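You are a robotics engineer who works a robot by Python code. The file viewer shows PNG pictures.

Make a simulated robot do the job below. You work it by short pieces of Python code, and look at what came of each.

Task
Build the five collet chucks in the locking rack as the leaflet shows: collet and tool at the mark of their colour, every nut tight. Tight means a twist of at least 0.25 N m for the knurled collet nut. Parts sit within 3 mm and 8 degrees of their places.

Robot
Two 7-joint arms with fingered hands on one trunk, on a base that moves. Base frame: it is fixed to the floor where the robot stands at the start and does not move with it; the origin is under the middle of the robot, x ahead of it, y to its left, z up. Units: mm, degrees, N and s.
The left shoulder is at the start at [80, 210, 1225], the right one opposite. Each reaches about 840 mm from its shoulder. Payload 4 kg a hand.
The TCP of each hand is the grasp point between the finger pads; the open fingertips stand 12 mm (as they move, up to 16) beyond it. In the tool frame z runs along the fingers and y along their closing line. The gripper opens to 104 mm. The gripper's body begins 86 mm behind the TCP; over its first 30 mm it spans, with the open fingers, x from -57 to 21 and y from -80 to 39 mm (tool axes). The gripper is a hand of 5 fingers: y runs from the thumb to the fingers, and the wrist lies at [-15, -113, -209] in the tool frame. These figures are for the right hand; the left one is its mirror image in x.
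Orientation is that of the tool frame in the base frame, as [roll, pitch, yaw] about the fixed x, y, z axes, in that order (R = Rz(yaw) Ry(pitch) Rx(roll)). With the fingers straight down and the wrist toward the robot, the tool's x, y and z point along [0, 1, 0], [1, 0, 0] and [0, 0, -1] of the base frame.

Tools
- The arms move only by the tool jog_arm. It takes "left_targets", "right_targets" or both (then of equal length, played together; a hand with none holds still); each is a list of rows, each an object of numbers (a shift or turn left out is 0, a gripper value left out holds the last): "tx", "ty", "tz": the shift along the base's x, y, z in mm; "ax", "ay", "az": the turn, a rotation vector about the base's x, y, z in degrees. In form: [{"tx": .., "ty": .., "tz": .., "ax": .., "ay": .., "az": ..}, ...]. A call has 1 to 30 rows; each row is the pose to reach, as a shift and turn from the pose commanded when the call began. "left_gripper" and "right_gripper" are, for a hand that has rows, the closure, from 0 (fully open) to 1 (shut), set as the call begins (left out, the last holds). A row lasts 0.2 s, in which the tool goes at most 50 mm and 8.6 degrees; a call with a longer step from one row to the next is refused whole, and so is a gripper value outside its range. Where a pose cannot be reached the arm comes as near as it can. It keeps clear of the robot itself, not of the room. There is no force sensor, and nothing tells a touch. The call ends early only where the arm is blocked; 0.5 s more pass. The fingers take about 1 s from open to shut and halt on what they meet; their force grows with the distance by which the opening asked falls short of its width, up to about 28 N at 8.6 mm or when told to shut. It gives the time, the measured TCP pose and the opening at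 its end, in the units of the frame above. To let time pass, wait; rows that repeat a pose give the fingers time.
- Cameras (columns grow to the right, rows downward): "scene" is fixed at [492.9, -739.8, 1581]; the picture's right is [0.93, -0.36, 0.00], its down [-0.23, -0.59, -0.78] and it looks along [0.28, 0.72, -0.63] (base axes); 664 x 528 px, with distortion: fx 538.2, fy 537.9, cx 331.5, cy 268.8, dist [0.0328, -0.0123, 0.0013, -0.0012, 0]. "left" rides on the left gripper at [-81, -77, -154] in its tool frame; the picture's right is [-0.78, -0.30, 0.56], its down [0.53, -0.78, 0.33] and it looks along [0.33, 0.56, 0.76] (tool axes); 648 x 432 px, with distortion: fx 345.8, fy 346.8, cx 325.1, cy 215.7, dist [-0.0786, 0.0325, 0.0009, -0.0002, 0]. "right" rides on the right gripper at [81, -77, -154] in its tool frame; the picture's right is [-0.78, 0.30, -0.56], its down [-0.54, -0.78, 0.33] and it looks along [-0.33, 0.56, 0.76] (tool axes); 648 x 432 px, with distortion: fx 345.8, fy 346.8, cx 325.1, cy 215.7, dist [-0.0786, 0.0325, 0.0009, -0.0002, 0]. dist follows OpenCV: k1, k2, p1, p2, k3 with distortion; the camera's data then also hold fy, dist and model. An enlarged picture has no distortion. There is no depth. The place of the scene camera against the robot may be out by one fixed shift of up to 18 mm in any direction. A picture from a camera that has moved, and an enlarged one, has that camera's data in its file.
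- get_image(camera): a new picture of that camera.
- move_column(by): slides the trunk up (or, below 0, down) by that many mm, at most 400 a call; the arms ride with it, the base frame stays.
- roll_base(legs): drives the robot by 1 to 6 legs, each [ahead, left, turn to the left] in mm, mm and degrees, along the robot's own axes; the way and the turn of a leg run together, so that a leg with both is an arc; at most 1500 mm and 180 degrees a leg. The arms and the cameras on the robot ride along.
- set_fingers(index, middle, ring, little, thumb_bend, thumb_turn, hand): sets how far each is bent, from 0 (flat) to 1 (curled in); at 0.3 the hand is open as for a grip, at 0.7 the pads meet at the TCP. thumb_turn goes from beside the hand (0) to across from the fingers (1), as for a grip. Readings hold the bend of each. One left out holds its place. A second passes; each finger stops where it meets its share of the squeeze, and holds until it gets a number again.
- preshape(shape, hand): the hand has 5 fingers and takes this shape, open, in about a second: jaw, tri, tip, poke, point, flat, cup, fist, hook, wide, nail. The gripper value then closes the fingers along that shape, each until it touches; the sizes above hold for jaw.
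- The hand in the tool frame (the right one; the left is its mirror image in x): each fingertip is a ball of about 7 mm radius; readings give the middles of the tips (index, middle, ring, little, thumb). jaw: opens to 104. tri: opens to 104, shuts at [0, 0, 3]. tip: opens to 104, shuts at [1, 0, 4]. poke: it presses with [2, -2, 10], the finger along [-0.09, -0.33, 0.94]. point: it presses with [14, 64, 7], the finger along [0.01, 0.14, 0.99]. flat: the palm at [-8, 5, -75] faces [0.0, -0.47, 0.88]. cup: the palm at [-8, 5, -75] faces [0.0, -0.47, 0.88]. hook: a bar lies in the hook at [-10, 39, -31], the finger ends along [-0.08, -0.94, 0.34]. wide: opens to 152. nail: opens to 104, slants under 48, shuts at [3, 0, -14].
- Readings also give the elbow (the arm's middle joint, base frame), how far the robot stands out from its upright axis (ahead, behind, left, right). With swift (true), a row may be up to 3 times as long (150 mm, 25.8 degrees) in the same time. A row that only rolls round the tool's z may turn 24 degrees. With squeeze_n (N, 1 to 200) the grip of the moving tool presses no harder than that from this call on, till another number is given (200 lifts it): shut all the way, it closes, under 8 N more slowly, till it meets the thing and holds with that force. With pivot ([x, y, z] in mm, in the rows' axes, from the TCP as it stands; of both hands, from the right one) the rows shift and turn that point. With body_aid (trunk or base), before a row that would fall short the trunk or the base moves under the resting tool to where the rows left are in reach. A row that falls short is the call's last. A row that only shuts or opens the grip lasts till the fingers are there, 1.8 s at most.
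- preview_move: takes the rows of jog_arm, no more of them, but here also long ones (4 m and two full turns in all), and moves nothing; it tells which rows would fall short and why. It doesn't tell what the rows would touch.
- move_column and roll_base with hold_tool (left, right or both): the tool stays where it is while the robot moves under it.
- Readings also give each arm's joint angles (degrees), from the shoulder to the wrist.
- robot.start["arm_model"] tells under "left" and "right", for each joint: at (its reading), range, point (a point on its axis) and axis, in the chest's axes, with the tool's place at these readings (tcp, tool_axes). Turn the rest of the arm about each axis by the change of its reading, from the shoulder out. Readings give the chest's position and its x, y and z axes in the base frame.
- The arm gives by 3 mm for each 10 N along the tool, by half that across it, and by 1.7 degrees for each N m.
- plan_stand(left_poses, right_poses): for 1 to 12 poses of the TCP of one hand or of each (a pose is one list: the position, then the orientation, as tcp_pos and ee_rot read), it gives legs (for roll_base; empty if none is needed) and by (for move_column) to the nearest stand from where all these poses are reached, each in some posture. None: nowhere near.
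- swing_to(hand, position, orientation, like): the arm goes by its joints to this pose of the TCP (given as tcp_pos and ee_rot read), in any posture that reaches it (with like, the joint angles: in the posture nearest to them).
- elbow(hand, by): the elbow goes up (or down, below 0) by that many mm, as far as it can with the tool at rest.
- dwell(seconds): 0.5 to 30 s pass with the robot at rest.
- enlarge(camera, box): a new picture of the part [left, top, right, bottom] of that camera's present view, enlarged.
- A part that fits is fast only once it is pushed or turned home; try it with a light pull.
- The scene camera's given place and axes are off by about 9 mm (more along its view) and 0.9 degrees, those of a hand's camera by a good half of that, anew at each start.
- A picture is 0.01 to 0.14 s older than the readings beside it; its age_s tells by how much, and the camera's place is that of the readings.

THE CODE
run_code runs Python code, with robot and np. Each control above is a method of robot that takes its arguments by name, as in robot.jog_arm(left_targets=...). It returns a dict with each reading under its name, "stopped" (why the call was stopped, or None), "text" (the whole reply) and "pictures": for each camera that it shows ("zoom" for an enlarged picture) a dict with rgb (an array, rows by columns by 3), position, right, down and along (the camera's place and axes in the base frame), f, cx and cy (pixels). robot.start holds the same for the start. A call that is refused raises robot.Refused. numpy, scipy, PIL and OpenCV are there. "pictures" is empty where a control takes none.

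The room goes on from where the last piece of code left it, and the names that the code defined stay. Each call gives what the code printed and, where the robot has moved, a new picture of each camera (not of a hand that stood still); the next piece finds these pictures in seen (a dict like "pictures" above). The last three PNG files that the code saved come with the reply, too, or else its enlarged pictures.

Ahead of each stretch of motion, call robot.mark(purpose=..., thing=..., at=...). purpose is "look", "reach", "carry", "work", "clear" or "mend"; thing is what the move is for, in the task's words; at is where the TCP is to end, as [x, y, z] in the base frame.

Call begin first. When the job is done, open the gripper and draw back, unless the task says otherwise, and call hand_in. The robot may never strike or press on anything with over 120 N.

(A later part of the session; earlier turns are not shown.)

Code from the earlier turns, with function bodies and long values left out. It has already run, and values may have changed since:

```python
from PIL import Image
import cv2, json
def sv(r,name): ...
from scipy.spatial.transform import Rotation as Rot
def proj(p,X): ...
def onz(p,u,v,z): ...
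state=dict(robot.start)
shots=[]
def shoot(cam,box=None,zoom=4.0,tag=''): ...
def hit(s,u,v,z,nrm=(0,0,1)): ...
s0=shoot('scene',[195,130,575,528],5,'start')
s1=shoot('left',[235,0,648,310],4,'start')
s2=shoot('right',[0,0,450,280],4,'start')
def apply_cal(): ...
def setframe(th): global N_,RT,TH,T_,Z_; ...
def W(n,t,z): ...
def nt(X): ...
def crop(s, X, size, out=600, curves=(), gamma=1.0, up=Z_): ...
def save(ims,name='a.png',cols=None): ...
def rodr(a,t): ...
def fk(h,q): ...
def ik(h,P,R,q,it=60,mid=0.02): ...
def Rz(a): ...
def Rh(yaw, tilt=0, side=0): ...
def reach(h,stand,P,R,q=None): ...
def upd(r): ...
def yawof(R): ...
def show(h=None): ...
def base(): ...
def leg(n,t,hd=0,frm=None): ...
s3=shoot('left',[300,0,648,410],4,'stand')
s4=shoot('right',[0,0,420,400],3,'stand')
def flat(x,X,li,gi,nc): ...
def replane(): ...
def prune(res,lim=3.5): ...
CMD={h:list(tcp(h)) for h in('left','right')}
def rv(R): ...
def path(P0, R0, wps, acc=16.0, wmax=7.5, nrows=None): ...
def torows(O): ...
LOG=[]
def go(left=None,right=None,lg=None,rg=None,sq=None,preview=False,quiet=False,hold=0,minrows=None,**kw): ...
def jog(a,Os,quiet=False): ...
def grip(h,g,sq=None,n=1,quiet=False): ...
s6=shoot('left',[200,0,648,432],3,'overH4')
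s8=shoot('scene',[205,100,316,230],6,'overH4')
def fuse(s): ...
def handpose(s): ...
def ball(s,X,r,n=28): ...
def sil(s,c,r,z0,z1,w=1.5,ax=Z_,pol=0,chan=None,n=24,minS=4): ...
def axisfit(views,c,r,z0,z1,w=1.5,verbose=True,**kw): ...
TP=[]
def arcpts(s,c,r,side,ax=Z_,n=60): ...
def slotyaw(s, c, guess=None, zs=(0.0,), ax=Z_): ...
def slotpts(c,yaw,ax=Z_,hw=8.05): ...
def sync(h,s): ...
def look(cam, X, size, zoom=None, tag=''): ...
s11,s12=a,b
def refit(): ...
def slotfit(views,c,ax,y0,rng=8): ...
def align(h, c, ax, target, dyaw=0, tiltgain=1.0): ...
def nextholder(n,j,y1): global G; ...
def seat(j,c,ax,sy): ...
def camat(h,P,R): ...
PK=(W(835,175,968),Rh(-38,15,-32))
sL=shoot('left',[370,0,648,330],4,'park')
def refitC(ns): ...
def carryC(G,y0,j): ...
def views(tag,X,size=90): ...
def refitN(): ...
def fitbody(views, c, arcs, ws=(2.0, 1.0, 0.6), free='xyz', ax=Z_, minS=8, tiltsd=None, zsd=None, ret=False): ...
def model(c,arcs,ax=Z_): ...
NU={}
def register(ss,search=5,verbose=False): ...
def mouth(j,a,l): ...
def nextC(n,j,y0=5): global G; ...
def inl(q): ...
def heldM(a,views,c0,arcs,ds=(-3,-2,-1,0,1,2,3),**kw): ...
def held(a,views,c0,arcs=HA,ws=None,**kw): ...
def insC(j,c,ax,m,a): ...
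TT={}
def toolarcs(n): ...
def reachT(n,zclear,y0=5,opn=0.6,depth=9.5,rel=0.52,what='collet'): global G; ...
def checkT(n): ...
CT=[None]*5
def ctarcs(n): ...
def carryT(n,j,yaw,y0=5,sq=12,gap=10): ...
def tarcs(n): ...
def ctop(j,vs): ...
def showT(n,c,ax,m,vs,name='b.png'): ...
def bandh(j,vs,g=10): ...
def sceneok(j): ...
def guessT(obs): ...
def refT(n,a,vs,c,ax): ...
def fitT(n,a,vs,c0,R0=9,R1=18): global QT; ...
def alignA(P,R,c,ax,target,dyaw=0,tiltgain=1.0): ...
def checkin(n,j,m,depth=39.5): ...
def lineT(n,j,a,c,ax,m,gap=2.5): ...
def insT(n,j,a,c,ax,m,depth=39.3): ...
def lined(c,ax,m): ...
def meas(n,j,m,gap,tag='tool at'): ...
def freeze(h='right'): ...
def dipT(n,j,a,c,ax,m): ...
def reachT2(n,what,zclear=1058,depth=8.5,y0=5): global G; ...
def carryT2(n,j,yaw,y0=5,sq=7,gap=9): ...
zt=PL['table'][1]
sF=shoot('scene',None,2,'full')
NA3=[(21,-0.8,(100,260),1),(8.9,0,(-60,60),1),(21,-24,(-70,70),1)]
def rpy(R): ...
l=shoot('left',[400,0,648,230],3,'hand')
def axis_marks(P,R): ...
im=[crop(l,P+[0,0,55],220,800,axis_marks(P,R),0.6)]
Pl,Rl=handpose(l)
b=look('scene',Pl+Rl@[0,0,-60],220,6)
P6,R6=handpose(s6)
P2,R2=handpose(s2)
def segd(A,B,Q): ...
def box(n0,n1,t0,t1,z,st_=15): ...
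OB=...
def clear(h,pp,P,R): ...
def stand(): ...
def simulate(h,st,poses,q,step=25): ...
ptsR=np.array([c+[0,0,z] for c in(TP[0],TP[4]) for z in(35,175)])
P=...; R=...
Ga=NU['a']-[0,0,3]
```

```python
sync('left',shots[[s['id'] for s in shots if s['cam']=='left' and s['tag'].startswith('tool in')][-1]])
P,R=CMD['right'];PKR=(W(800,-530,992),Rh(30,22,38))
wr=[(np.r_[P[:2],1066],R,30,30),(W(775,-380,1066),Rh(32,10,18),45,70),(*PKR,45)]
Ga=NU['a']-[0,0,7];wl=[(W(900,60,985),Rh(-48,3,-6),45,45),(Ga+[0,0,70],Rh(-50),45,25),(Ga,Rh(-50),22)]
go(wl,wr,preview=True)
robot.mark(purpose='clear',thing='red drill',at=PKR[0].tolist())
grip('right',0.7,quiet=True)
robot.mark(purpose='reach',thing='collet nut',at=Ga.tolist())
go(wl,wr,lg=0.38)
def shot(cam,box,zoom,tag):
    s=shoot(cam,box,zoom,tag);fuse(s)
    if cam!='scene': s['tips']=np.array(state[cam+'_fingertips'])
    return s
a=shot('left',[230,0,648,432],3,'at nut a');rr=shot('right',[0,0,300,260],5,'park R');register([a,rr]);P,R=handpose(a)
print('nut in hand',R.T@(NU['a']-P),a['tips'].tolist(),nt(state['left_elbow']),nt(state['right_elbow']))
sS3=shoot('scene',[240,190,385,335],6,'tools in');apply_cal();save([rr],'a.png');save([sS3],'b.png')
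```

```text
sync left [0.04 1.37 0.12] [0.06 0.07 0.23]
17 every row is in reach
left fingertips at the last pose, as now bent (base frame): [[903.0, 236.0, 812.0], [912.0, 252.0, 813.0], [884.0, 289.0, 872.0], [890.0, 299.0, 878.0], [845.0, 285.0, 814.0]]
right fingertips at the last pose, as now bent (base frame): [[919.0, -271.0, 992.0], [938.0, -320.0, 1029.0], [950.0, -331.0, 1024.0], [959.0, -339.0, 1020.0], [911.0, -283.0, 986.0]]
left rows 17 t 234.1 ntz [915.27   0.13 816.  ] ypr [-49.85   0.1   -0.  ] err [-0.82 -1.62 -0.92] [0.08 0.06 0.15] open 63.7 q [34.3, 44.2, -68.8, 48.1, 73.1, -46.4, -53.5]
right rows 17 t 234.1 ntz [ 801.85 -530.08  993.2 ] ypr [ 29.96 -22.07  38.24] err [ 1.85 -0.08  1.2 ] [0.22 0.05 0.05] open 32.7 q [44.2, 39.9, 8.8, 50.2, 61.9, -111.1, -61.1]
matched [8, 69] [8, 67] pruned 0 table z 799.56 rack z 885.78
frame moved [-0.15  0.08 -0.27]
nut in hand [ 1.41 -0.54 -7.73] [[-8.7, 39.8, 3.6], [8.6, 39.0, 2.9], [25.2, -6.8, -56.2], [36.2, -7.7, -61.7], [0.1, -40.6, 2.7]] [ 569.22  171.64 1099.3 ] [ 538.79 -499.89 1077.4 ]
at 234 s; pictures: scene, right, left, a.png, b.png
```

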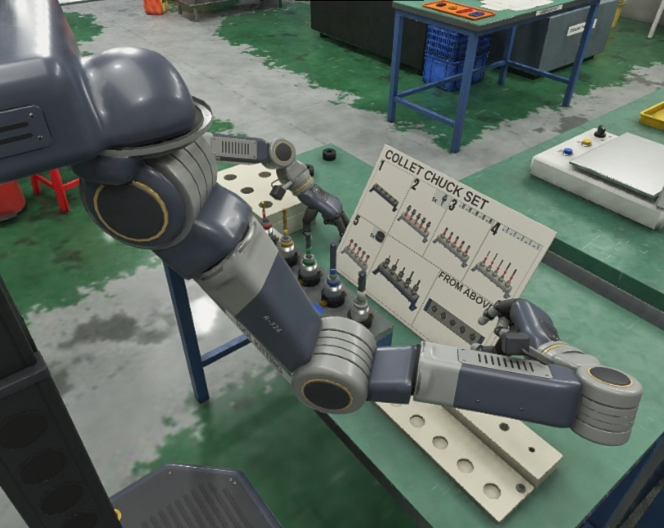

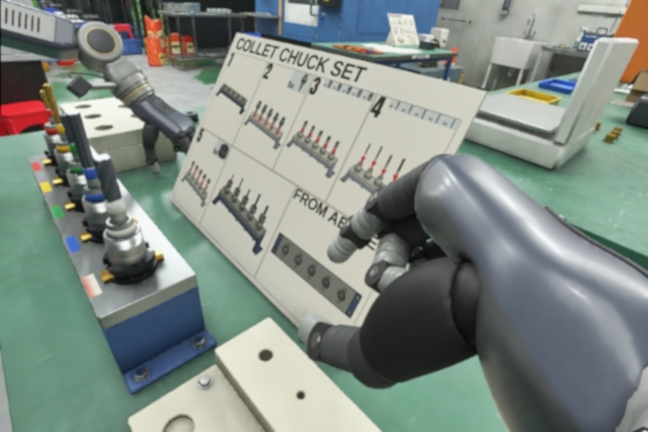

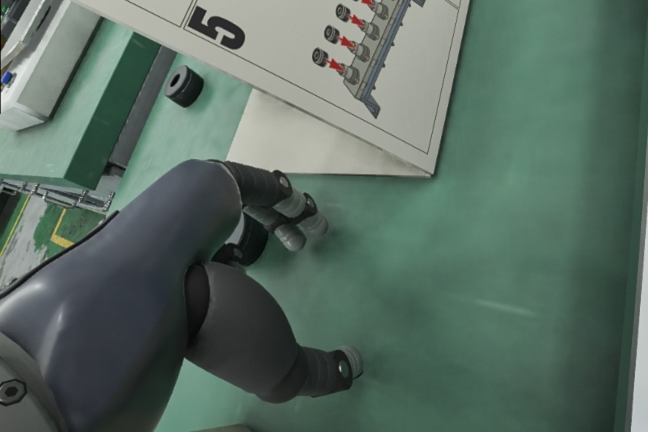

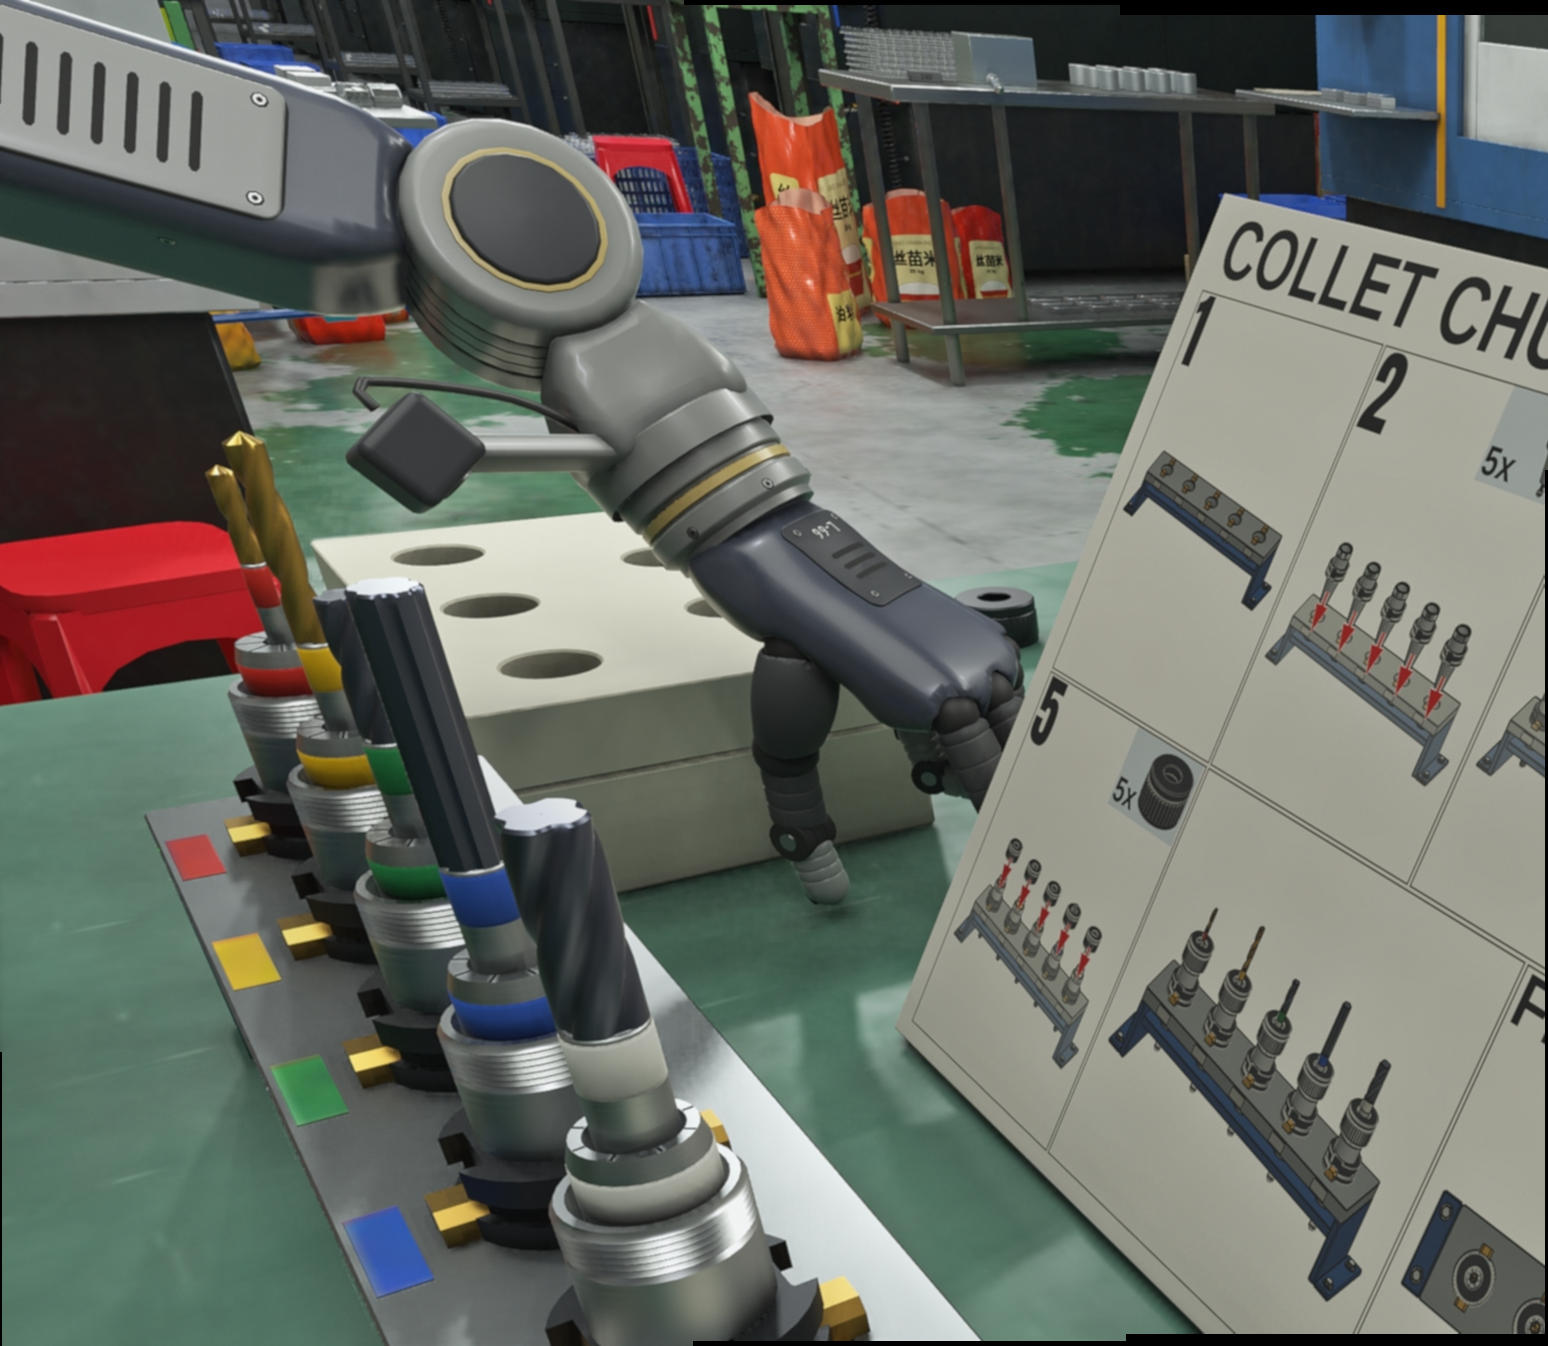

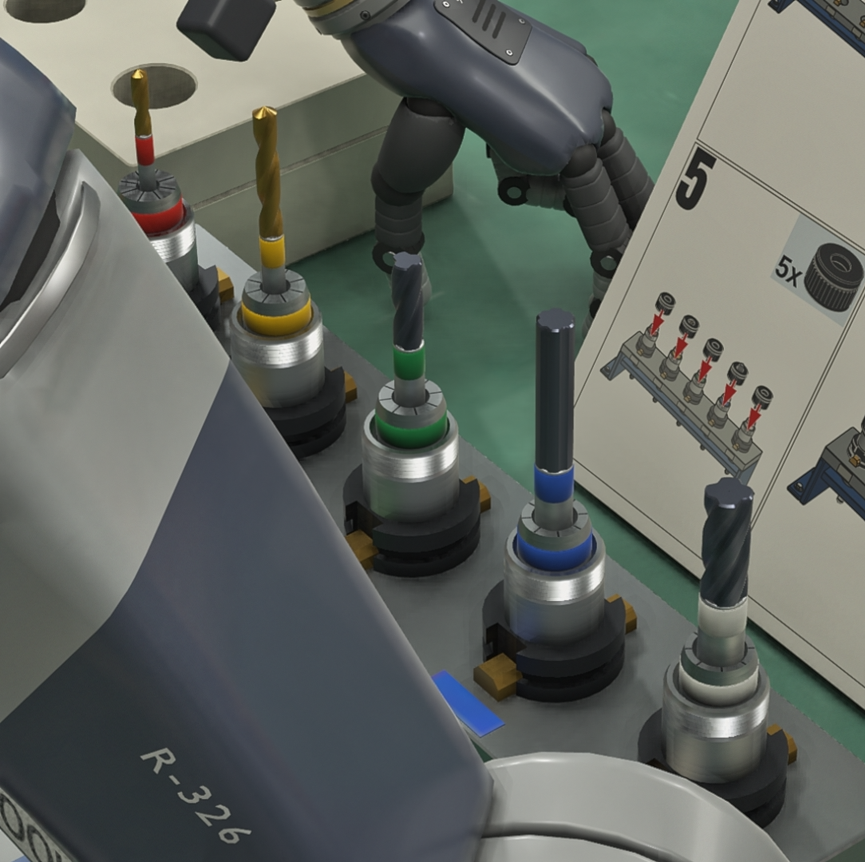

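```python
a2=shot('left',[150,150,400,330],3,'nut search');apply_cal();save([a2],'a.png')
z=robot.enlarge(camera='scene',box=[270,130,400,260]);sv(z,'b.png')
p=camat('left',*handpose(a))
print('ray hits',nt(onz(p,243,238,812)),nt(onz(p,183,87,812)))
for n in NU: print(n,nt(NU[n]),proj(p,NU[n]-[0,0,12]).round())
for e in LOG[-4:]: print(e[0],e[1],nt(e[2]),nt(e[4]))
print(path(W(835,175,968),PK[1],wl,nrows=17).round(1))
```

```text
ray hits [994.62 -18.1  812.  ] [1183.67 -174.69  812.  ]
a [915.91   1.79 823.65] [[323. 291.]]
b [1210.07   94.16  823.89] [[ 79. 312.]]
c [1183.02 -175.46  823.55] [[184.  87.]]
d [1089.08  313.33  823.87] [[-22. 713.]]
e [1205.08  354.24  824.11] [[-68. 635.]]
right 228.0 [749.62  -5.96 981.49] [750.44  -6.24 980.9 ]
right 229.5 [749.62  -5.96 981.49] [750.38  -6.11 981.3 ]
left 234.1 [916.09   1.75 816.92] [915.27   0.13 816.  ]
right 234.1 [ 800. -530.  992.] [ 801.85 -530.08  993.2 ]
[[   4.4   -4.2    0.8    1.3   -0.    -0.3]
 [  12.2  -11.7    2.2    3.6   -0.1   -0.7]
 [  23.4  -22.4    4.2    6.9   -0.2   -1.4]
 [  37.9  -36.3    6.7   11.2   -0.3   -2.3]
 [  53.2  -51.     9.5   15.8   -0.4   -3.2]
 [  68.6  -65.7   12.2   20.3   -0.6   -4.1]
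 [  84.2  -81.4   11.4   24.9   -0.7   -5. ]
 [  99.3  -99.1   -2.2   28.9   -0.9   -5.9]
 [ 108.9 -112.9  -24.3   31.1   -1.1   -6.4]
 [ 116.7 -125.3  -48.1   32.7   -1.3   -6.9]
 [ 123.8 -136.5  -71.2   34.2   -1.5   -7.2]
 [ 126.9 -141.5  -91.1   34.9   -1.6   -7.4]
 [ 127.6 -142.5 -106.7   35.    -1.6   -7.4]
 [ 127.6 -142.5 -120.3   35.    -1.6   -7.4]
 [ 127.6 -142.5 -133.9   35.    -1.6   -7.4]
 [ 127.6 -142.5 -145.5   35.    -1.6   -7.4]
 [ 127.6 -142.5 -151.1   35.    -1.6   -7.4]]
at 234 s; pictures: a.png, b.png
```

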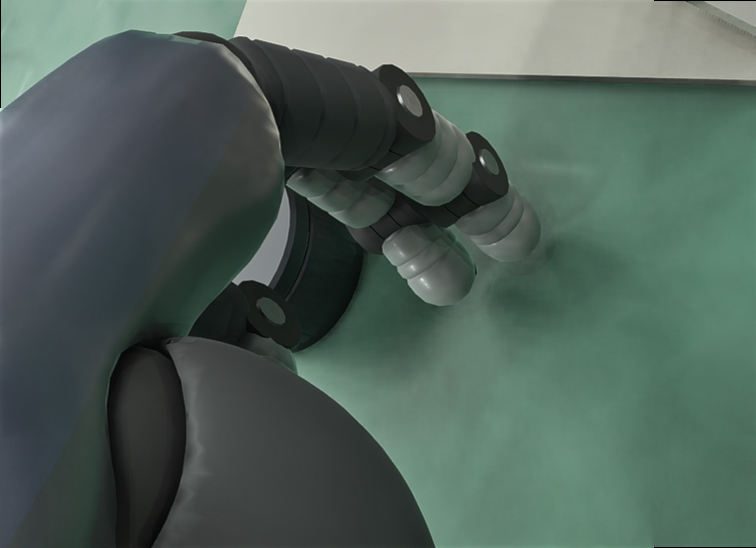

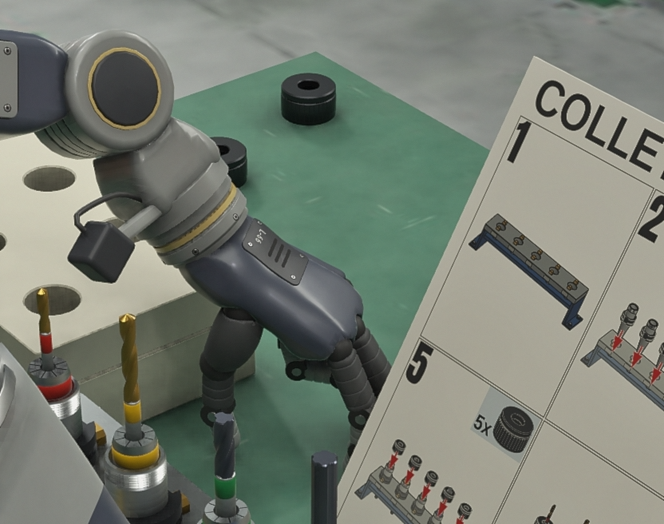

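```python
print(state['chest position'],base())
def selfc(h,st,pp,P,R):
    n,t,hd,z=st;sx=-1 if h=='left' else 1;Pn=nt(P);Rn=RT.T@R;cam=Pn+Rn@[81*sx,-77,-154]
    def bd(Q,lo,hi): return np.linalg.norm(np.maximum(0,np.maximum(np.array(lo)-Q,Q-np.array(hi))))
    o=[]
    for Q,r in((pp[3],60),(pp[5],50),((pp[3]+pp[5])/2,45),(cam,35)):
        o+=[bd(Q,(n-220,t-90,0),(n-60,t+90,2000))-r,bd(Q,(n-200,t-150,z-70),(n+130,t+150,z+200))-r]
    return min(o)
def yawrange(st,j,h='left'):
    P=CT[j];best=None
    for y0,q0 in((-60,[20,50,-70,90,40,-60,20]),(-90,[10,80,-100,100,0,-50,0]),(-30,[40,10,-30,110,10,-70,30])):
        q,e,pp=reach(h,st,P,Rh(y0),q0)
        if e>1: continue
        lim=[]
        for sg in(1,-1):
            qq=q;y=y0
            while abs(y-y0)<200:
                q2,e,pp=reach(h,st,P,Rh(y+sg*10),qq)
                if e>1 or abs(q2-qq).max()>45 or selfc(h,st,pp,P,Rh(y+sg*10))<5 or abs(q2[5])>112 or q2[3]<15: break
                qq=q2;y+=sg*10
            lim.append(y)
        if best is None or lim[0]-lim[1]>best[0]-best[1]: best=lim
    return best
NU['a']=W(997,-15,NU['a'][2])
for st in [(450,-80,0,1350),(540,-60,0,1350),(540,-60,0,1420),(630,-50,0,1350),(630,-50,0,1420),(630,-50,0,1460)]:
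    print(st,[yawrange(st,j) for j in range(5)],[(n,round(reach('left',st,NU[n]-[0,0,7],Rh(y))[1])) for n,y in(('a',-45),('b',-5),('c',-65),('d',10),('e',10))])
```

```text
[368.6, -64.0, 1320.3] [ 332.56 -168.81   -0.15 1320.3 ]
(450, -80, 0, 1350) [[30, -280], [30, -270], [20, -260], [20, -240], [50, -170]] [('a', 0), ('b', 52), ('c', 104), ('d', 0), ('e', 77)]
(540, -60, 0, 1350) [[-80, -290], [10, -290], [0, -280], [10, -260], [50, -180]] [('a', 0), ('b', 0), ('c', 49), ('d', 0), ('e', 9)]
(540, -60, 0, 1420) [[-90, -290], [50, -290], [10, -270], [100, -250], [30, -170]] [('a', 0), ('b', 23), ('c', 82), ('d', 0), ('e', 45)]
(630, -50, 0, 1350) [[20, -160], [-20, -290], [-20, -290], [-10, -280], [40, -200]] [('a', 0), ('b', 0), ('c', 0), ('d', 0), ('e', 0)]
(630, -50, 0, 1420) [[10, -180], [-30, -180], [-10, -290], [30, -260], [20, -180]] [('a', 0), ('b', 0), ('c', 30), ('d', 0), ('e', 0)]
(630, -50, 0, 1460) [[-30, -190], [-30, -30], [0, -130], [70, -220], [10, -170]] [('a', 0), ('b', 0), ('c', 53), ('d', 0), ('e', 11)]
at 234 s; pictures: none, as the robot has not moved
```

```python
import time
show()
print(NU, CT, TT if 'TT' in globals() else None)
print(state.keys())
```

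```text
left ntz [915.27   0.13 816.  ] ypr [-49.85   0.1   -0.  ] open 63.7 q [34.3, 44.2, -68.8, 48.1, 73.1, -46.4, -53.5] elbow [ 569.22  171.64 1099.3 ]
right ntz [ 801.85 -530.08  993.2 ] ypr [ 29.96 -22.07  38.24] open 32.7 q [44.2, 39.9, 8.8, 50.2, 61.9, -111.1, -61.1] elbow [ 538.79 -499.89 1077.4 ]
{'a': array([959.02, 272.97, 823.65]), 'b': array([1131.59,  438.9 ,  823.89]), 'c': array([1183.39,  172.93,  823.55]), 'd': array([952.57, 613.9 , 823.87]), 'e': array([1051.86,  686.51,  824.11])} [array([717.2 , 208.39, 943.71]), array([740.54, 133.34, 943.7 ]), array([762.81,  58.52, 943.64]), array([783.98, -15.82, 943.63]), array([806.67, -90.23, 943.63])] {'b': array([ 906.8, -196. ,  921.6]), 'r': array([ 921.64, -245.83,  891.22]), 'g': array([ 936.56, -295.53,  900.8 ]), 'w': array([ 951.86, -345.65,  906.36]), 'y': array([ 966.51, -395.13,  917.19])}
dict_keys(['stopped', 'text', 't', 'left_tcp_pos', 'left_ee_rot', 'left_opening', 'left_shape', 'left_bend', 'left_fingertips', 'left_joint angles', 'left_elbow', 'right_tcp_pos', 'right_ee_rot', 'right_opening', 'right_shape', 'right_bend', 'right_fingertips', 'right_joint angles', 'right_elbow', 'trunk travel left (down, up)', 'robot x, y, heading', 'stands out', 'chest position', 'chest axes', 'pictures', 'arm_model', "left joints allow a turn about the tool's z of", "right joints allow a turn about the tool's z of"])
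at 234 s; pictures: none, as the robot has not moved
```

```python
ims=[]
for c in ['scene','left','right']:
    r=robot.get_image(camera=c); p=r['pictures'][c]; im=cv2.resize(p['rgb'],None,fx=2,fy=2,interpolation=cv2.INTER_CUBIC); Image.fromarray(im).save(c+'_now.png')
```

```text
at 234 s; pictures: scene_now.png, left_now.png, right_now.png
```

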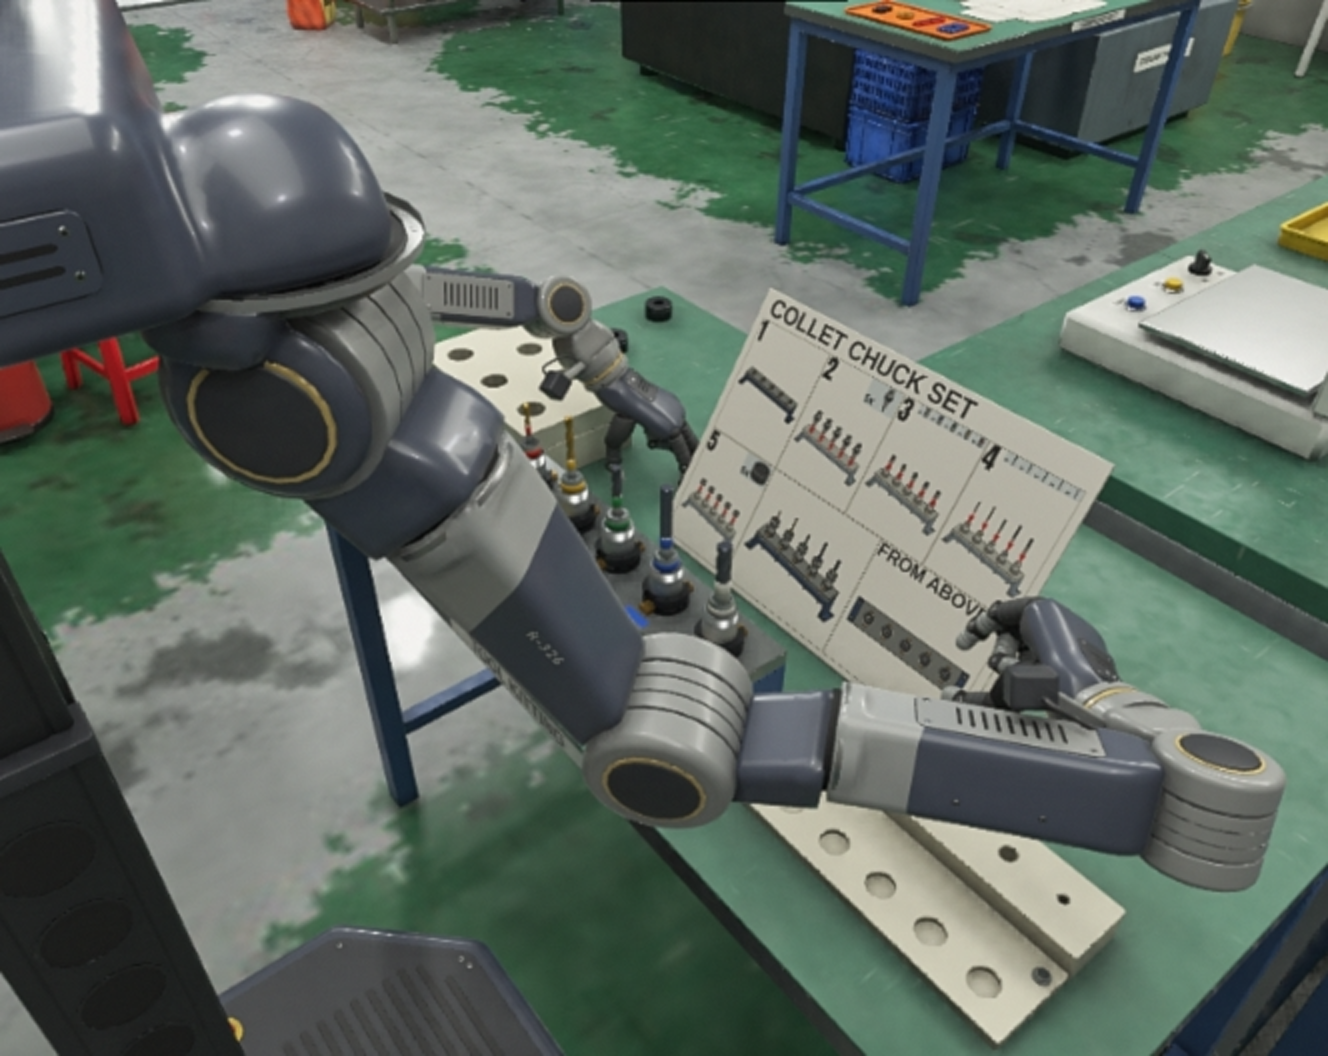

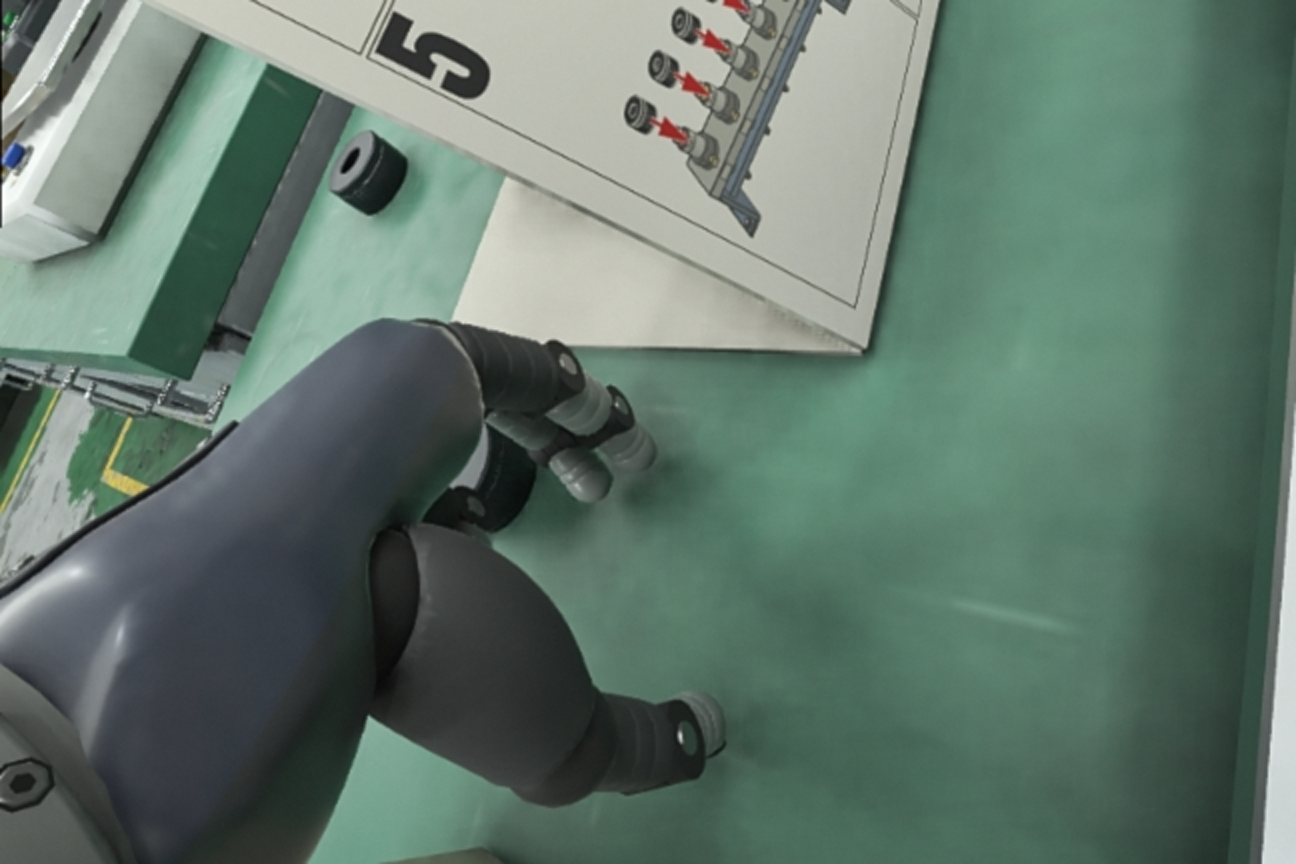

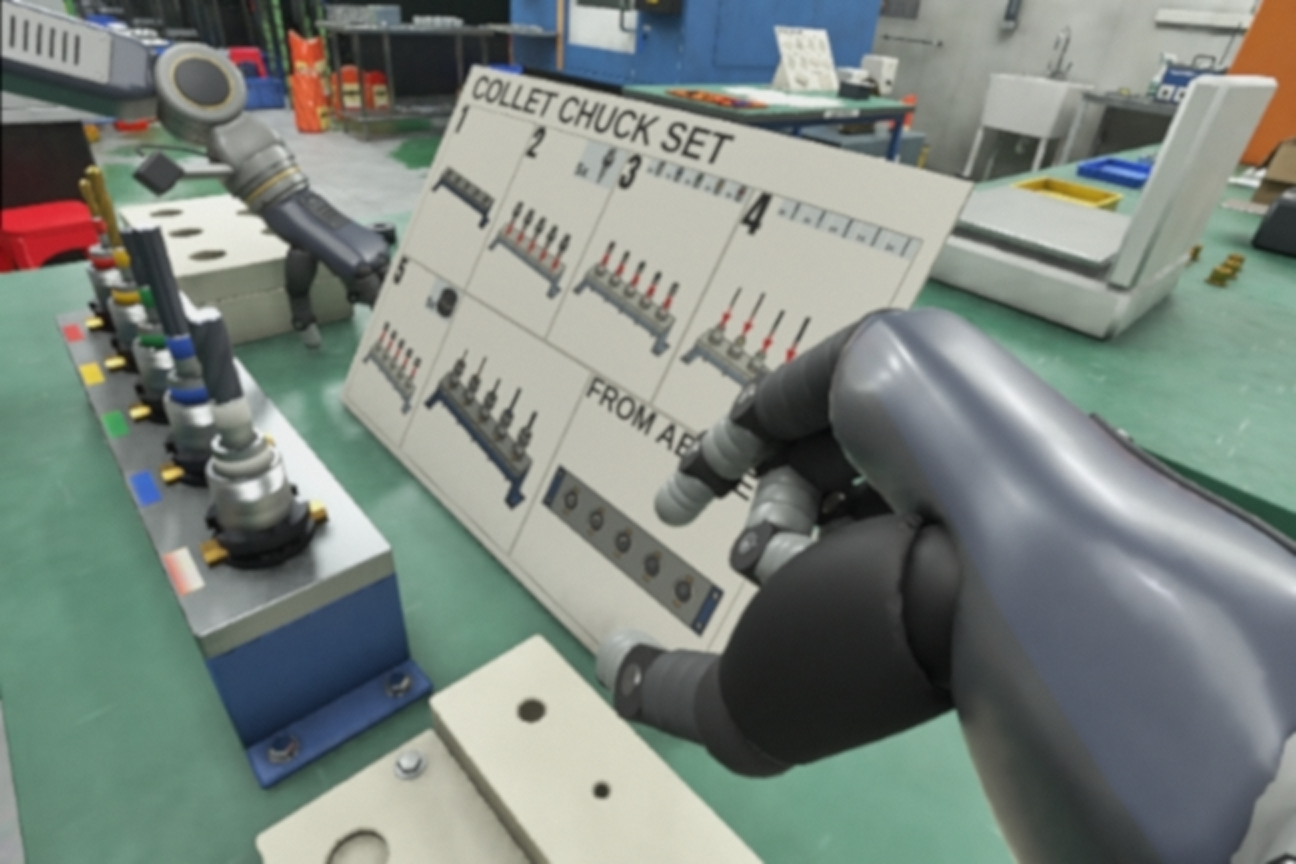

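```python
def selfc(h,st,pp,P,R):
    n,t,hd,z=st;sx=-1 if h=='left' else 1;Pn=nt(P);Rn=RT.T@R;cam=Pn+Rn@[81*sx,-77,-154];Rb=Rz(hd)
    def bd(Q,lo,hi):
        Q=Rb.T@(Q-[n,t,0]);return np.linalg.norm(np.maximum(0,np.maximum(np.array(lo)-Q,Q-np.array(hi))))
    o=[]
    for Q,r in((pp[3],60),(pp[5],50),((pp[3]+pp[5])/2,45),(cam,35)):
        o+=[bd(Q,(-220,-90,0),(-60,90,2000))-r,bd(Q,(-200,-150,z-70),(130,150,z+200))-r]
    return min(o)
NUt={k:nt(v) for k,v in NU.items()};print(NUt)
YW=dict(a=(-45,-35),b=(-30,-10,10),c=(-60,-75,-90),d=(-10,10,30),e=(0,15,30))
def nutreach(st):
    o={}
    for k,v in NU.items():
        best=None
        for y in YW[k]:
            P=v-[0,0,7];q,e,pp=reach('left',st,P,Rh(y),[20,40,-60,50,60,-50,-40]);c=(round(e),y,round(q[3]),clear('left',pp,P,Rh(y))[0])
            if best is None or (c[0],-c[2])<(best[0],-best[2]): best=c
        o[k]=best
    return o
t0=time.time()
for st in [(630,-50,0,1350),(540,0,-30,1330),(560,0,-30,1330),(580,-20,-20,1330),(540,30,-40,1330),(560,-40,-30,1320),(520,40,-45,1320),(580,0,-30,1350)]:
    print(st,nutreach(st),[yawrange(st,j) for j in range(5)],round(time.time()-t0))
```

```text
{'a': array([997.  , -15.  , 823.65]), 'b': array([1210.07,   94.16,  823.89]), 'c': array([1183.02, -175.46,  823.55]), 'd': array([1089.08,  313.33,  823.87]), 'e': array([1205.08,  354.24,  824.11])}
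(630, -50, 0, 1350) {'a': (0, -35, 90, 43), 'b': (0, -10, 56, 95), 'c': (0, -60, 17, 20), 'd': (0, 30, 78, 60), 'e': (0, 30, 48, 96)} [[20, -160], [-20, -290], [-20, -290], [-10, -280], [40, -200]] 3
(540, 0, -30, 1330) {'a': (0, -35, 95, 35), 'b': (0, -10, 62, 95), 'c': (0, -60, 31, 24), 'd': (0, 30, 82, 60), 'e': (0, 30, 52, 96)} [[-10, -180], [-30, -290], [-10, -290], [-20, -290], [0, -220]] 5
(560, 0, -30, 1330) {'a': (0, -35, 98, 35), 'b': (0, -10, 67, 95), 'c': (0, -60, 39, 30), 'd': (0, 30, 85, 60), 'e': (0, 30, 58, 96)} [[0, -180], [-30, -140], [-10, -290], [-20, -290], [0, -220]] 7
(580, -20, -20, 1330) {'a': (0, -35, 97, 35), 'b': (0, -10, 65, 95), 'c': (0, -60, 35, 29), 'd': (0, 30, 84, 60), 'e': (0, 30, 57, 96)} [[0, -170], [-30, -290], [-10, -290], [-20, -290], [0, -210]] 10
(540, 30, -40, 1330) {'a': (0, -35, 98, 38), 'b': (0, 10, 68, 95), 'c': (0, -60, 40, 29), 'd': (0, 30, 85, 60), 'e': (0, 30, 58, 96)} [[-10, -190], [-30, -160], [-10, -290], [-20, -290], [0, -230]] 12
(560, -40, -30, 1320) {'a': (0, -35, 102, 12), 'b': (0, 10, 70, 94), 'c': (0, -60, 48, 27), 'd': (0, 30, 83, 60), 'e': (0, 30, 54, 96)} [[20, -60], [-30, -160], [-30, -290], [-30, -290], [-20, -280]] 14
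(520, 40, -45, 1320) {'a': (0, -35, 99, 33), 'b': (0, 10, 67, 95), 'c': (0, -60, 40, 27), 'd': (0, 30, 85, 60), 'e': (0, 30, 56, 96)} [[-10, -190], [-30, -150], [-10, -290], [-20, -290], [-10, -240]] 17
(580, 0, -30, 1350) {'a': (0, -35, 96, 43), 'b': (0, 10, 68, 95), 'c': (0, -60, 40, 31), 'd': (0, 30, 84, 60), 'e': (0, 30, 58, 96)} [[0, -190], [-30, -70], [-10, -290], [-20, -290], [10, -220]] 20
at 234 s; pictures: none, as the robot has not moved
```

```python
def simbase(h,st0,st1,P,R,q,n=10):
    for u in np.linspace(0,1,n+1):
        st=tuple(np.array(st0)+(np.array(st1)-np.array(st0))*u);q,e,pp=reach(h,st,P,R,q)
        if u in(0,.5,1) or e>1: print(h,round(u,1),'err %.0f'%e,q.round(),'elbow',pp[3].round(),'wrist',pp[5].round(),clear(h,pp,P,R),round(selfc(h,st,pp,P,R)))
    return q
ST=(535,0,-30,1325)
qr=simbase('right',stand(),ST,*CMD['right'],state['right_joint angles'])
ql=simbase('left',stand(),ST,W(997,-15,885),Rh(-38),state['left_joint angles'])
print(nutreach(ST))
for j in range(5):
    print('T',j+1)
    q=ql
    for y,z in [(-40,1050),(-60,1050),(-60,944),(-40,944),(-20,944),(-40,944),(-80,944),(-110,944),(-140,944),(-170,944),(-200,944),(-230,944)]:
        P=np.r_[CT[j][:2],z]
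        q,e,pp=reach('left',ST,P,Rh(y),q);print('  ',y,z,'err %.0f'%e,q.round(),'elbow',pp[3].round(),clear('left',pp,P,Rh(y)),round(selfc('left',ST,pp,P,Rh(y))))
```

```text
right 0.0 err 0 [  45.   40.    5.   49.   64. -109.  -61.] elbow [ 534. -505. 1078.] wrist [ 729. -734. 1094.] (206, 'wrist', 'table') 204
right 0.5 err 0 [  48.   48.  -16.   37.   77. -110.  -68.] elbow [ 544. -497. 1107.] wrist [ 729. -734. 1094.] (206, 'wrist', 'table') 216
right 1.0 err 7 [  37.   66.  -29.    4.   83. -112.  -87.] elbow [ 592. -470. 1187.] wrist [ 723. -726. 1100.] (206, 'wrist', 'table') 224
left 0.0 err 0 [ 21.  56. -64.  37.  72. -45. -36.] elbow [ 632.  146. 1148.] wrist [ 917.   67. 1094.] (55, 'wrist', 'leaf') 197
left 0.5 err 0 [ 61.  35. -79.  83.  39. -54.  -9.] elbow [ 666.  231. 1074.] wrist [ 917.   67. 1094.] (55, 'wrist', 'leaf') 219
left 1.0 err 0 [  98.   37. -121.  108.   17.  -53.   24.] elbow [ 760.  323. 1091.] wrist [ 917.   67. 1094.] (55, 'wrist', 'leaf') 193
{'a': (0, -35, 96, 33), 'b': (0, 10, 62, 95), 'c': (0, -60, 30, 23), 'd': (0, 30, 82, 60), 'e': (0, 30, 52, 96)}
T 1
   -40 1050 err 45 [  57.   33. -145.  145.  -19. -113.   75.] elbow [ 858.  232. 1082.] (140, 'upper', 'stand') -25
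   -60 1050 err 61 [  40.   33. -145.  145.  -23. -113.   70.] elbow [ 879.  184. 1083.] (141, 'upper', 'stand') -24
   -60 944 err 66 [  11.   73. -145.  139.    3.  -98.  123.] elbow [ 985.   59. 1254.] (50, 'wrist', 'tools') 22
   -40 944 err 31 [  -2.   66. -145.  136.   14. -111.  150.] elbow [ 951.    4. 1221.] (50, 'wrist', 'tools') 40
   -20 944 err 0 [  -6.   63. -143.  132.   26. -113.  168.] elbow [ 937.   -8. 1206.] (50, 'wrist', 'tools') 52
   -40 944 err 27 [   2.   62. -145.  136.   12. -113.  146.] elbow [ 953.   24. 1202.] (50, 'wrist', 'tools') 40
   -80 944 err 46 [  76.   63. -145.  138.   13.  -48.   36.] elbow [ 888.  349. 1204.] (49, 'wrist', 'tools') 43
   -110 944 err 1 [  93.   62. -145.  133.   47.  -44.  -26.] elbow [ 821.  390. 1199.] (49, 'wrist', 'tools') 81
   -140 944 err 0 [  68.   71. -133.  126.   78.  -44.  -54.] elbow [ 925.  330. 1241.] (49, 'wrist', 'tools') 108
   -170 944 err 0 [  52.   71. -125.  118.   94.  -58.  -79.] elbow [ 966.  266. 1240.] (49, 'wrist', 'tools') 135
   -200 944 err 0 [  37.   70. -119.  112.   98.  -73.  -97.] elbow [ 987.  194. 1234.] (35, 'wrist', 'tools') 149
   -230 944 err 0 [  22.   70. -117.  109.   98.  -84. -112.] elbow [ 991.  120. 1235.] (17, 'wrist', 'tools') 138
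T 2
   -40 1050 err 78 [  85.    5. -145.  141.  -35. -113.   43.] elbow [ 721.  183. 1028.] (104, 'upper', 'stand') -28
   -60 1050 err 2 [  45.   27. -117.  145.   -4. -107.   49.] elbow [ 842.  198. 1063.] (121, 'upper', 'stand') -43
   -60 944 err 0 [  52.   45. -144.  131.  -11.  -81.   74.] elbow [ 908.  239. 1125.] (30, 'wrist', 'tools') 52
   -40 944 err 0 [  49.   33. -142.  128.  -17.  -99.   86.] elbow [ 872.  211. 1084.] (30, 'wrist', 'tools') 52
   -20 944 err 0 [  46.   21. -137.  123.  -23. -113.   94.] elbow [ 821.  190. 1052.] (30, 'wrist', 'tools') 52
   -40 944 err 0 [  42.   36. -139.  128.  -14. -100.   90.] elbow [ 889.  196. 1093.] (30, 'wrist', 'tools') 52
   -80 944 err 0 [  41.   65. -142.  131.   -1.  -61.   74.] elbow [ 977.  208. 1212.] (30, 'wrist', 'tools') 58
   -110 944 err 0 [  33.   84. -141.  127.   11.  -28.   59.] elbow [1004.  172. 1309.] (30, 'wrist', 'tools') 87
   -140 944 err 0 [  18.   98. -145.  117.  -59.    3.  123.] elbow [ 997.   95. 1383.] (30, 'wrist', 'tools') 129
   -170 944 err 0 [  24.   85. -127.  107.  -63.   40.   99.] elbow [1006.  130. 1313.] (30, 'wrist', 'tools') 153
   -200 944 err 0 [  15.   81. -120.   99.  -63.   62.   79.] elbow [ 998.   84. 1290.] (30, 'wrist', 'tools') 179
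   -230 944 err 0 [   4.   80. -118.   93.  -66.   78.   62.] elbow [ 980.   28. 1283.] (31, 'wrist', 'tools') 173
T 3
   -40 1050 err 0 [  49.  -26. -108.  126.  -50.  -96.   22.] elbow [ 581.  120. 1053.] (119, 'wrist', 'tools') -23
   -60 1050 err 0 [  49.  -23. -101.  131.  -31.  -94.    1.] elbow [ 592.  124. 1048.] (115, 'wrist', 'tools') -5
   -60 944 err 0 [ 12. -24. -57. 120. -25. -68.   7.] elbow [ 584.  200. 1056.] (13, 'wrist', 'tools') 48
   -40 944 err 0 [ 20. -28. -69. 116. -46. -72.  31.] elbow [ 563.  187. 1065.] (23, 'wrist', 'tools') 26
   -20 944 err 0 [ 31. -34. -81. 110. -62. -77.  50.] elbow [ 537.  159. 1077.] (36, 'wrist', 'tools') -12
   -40 944 err 0 [ 20. -28. -69. 116. -45. -72.  31.] elbow [ 565.  188. 1063.] (23, 'wrist', 'tools') 28
   -80 944 err 0 [  5. -18. -45. 121.  -3. -72. -16.] elbow [ 615.  200. 1045.] (11, 'wrist', 'tools') 67
   -110 944 err 0 [  4.  -7. -36. 116.  23. -85. -45.] elbow [ 665.  176. 1029.] (23, 'wrist', 'tools') 93
   -140 944 err 0 [  3.   7. -37. 106.  41. -98. -66.] elbow [ 729.  145. 1026.] (42, 'wrist', 'tools') 138
   -170 944 err 0 [   1.   20.  -43.   94.   54. -108.  -83.] elbow [ 793.  111. 1040.] (42, 'wrist', 'tools') 163
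   -200 944 err 0 [   0.   36.  -59.   83.   68. -111.  -99.] elbow [ 860.   74. 1077.] (32, 'wrist', 'tools') 165
   -230 944 err 0 [  -6.   52.  -77.   75.   82. -110. -118.] elbow [ 907.   23. 1137.] (12, 'wrist', 'tools') 163
T 4
   -40 1050 err 0 [  64.  -39. -116.  111.  -55.  -88.   19.] elbow [ 546.   56. 1086.] (118, 'wrist', 'tools') -19
   -60 1050 err 0 [  65.  -38. -111.  116.  -40.  -86.   -5.] elbow [ 549.   55. 1084.] (118, 'wrist', 'tools') -16
   -60 944 err 0 [ 49. -23. -95. 106. -29. -70.   8.] elbow [ 591.  123. 1048.] (27, 'wrist', 'tools') 5
   -40 944 err 0 [ 50. -33. -95. 102. -51. -70.  29.] elbow [ 548.  106. 1072.] (27, 'wrist', 'tools') -40
   -20 944 err 0 [ 55. -41. -97.  94. -69. -73.  50.] elbow [ 521.   80. 1097.] (27, 'wrist', 'tools') -52
   -40 944 err 0 [ 50. -35. -93. 102. -52. -68.  28.] elbow [ 540.  104. 1077.] (27, 'wrist', 'tools') -47
   -80 944 err 0 [ 55. -20. -94. 108. -10. -73. -17.] elbow [ 607.  119. 1042.] (26, 'wrist', 'tools') 20
   -110 944 err 0 [  78.  -22. -106.  103.    9.  -86.  -54.] elbow [ 621.   77. 1045.] (26, 'wrist', 'tools') 38
   -140 944 err 0 [  95.  -33. -112.   91.    7. -105.  -88.] elbow [ 624.    9. 1069.] (26, 'wrist', 'tools') 73
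   -170 944 err 18 [ 105.  -37. -123.   79.    3. -113. -111.] elbow [ 645.  -20. 1080.] (26, 'wrist', 'tools') 106
   -200 944 err 8 [ 103.  -64.  -91.   64.  -52. -113. -157.] elbow [ 608. -109. 1193.] (26, 'wrist', 'tools') 2
   -230 944 err 26 [ 104.  -64.  -97.   49.  -63. -113. -170.] elbow [ 613. -110. 1192.] (26, 'wrist', 'tools') 3
T 5
   -40 1050 err 0 [  76.  -48. -122.   93.  -59.  -81.   22.] elbow [ 542.   -1. 1118.] (114, 'wrist', 'tools') 7
   -60 1050 err 0 [  76.  -48. -117.   98.  -45.  -79.   -4.] elbow [ 543.   -1. 1118.] (110, 'wrist', 'tools') 7
   -60 944 err 0 [  71.  -38. -107.   90.  -38.  -63.    3.] elbow [ 559.   41. 1084.] (9, 'wrist', 'tools') 0
   -40 944 err 0 [  69.  -44. -105.   85.  -59.  -63.   29.] elbow [ 534.   30. 1106.] (19, 'wrist', 'tools') -16
   -20 944 err 0 [  71.  -50. -106.   76.  -76.  -69.   54.] elbow [ 525.    8. 1126.] (33, 'wrist', 'tools') -13
   -40 944 err 0 [  68.  -45. -103.   85.  -61.  -62.   28.] elbow [ 529.   28. 1111.] (19, 'wrist', 'tools') -19
   -80 944 err 0 [  75.  -37. -105.   92.  -21.  -67.  -26.] elbow [ 567.   30. 1083.] (6, 'wrist', 'tools') 13
   -110 944 err 0 [  89.  -39. -110.   86.   -4.  -81.  -61.] elbow [ 597.   -5. 1087.] (18, 'wrist', 'tools') 56
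   -140 944 err 0 [ 103.  -46. -114.   73.   -4.  -97.  -90.] elbow [ 626.  -54. 1112.] (38, 'wrist', 'tools') 83
   -170 944 err 12 [ 105.  -64.  -95.   61.  -35. -102. -126.] elbow [ 617. -112. 1192.] (38, 'wrist', 'tools') 3
   -200 944 err 33 [ 105.  -64. -101.   54.  -43. -108. -146.] elbow [ 618. -111. 1190.] (38, 'wrist', 'tools') 5
   -230 944 err 40 [ 105.  -64. -108.   46.  -52. -112. -168.] elbow [ 619. -110. 1188.] (38, 'wrist', 'tools') 7
at 234 s; pictures: none, as the robot has not moved
```

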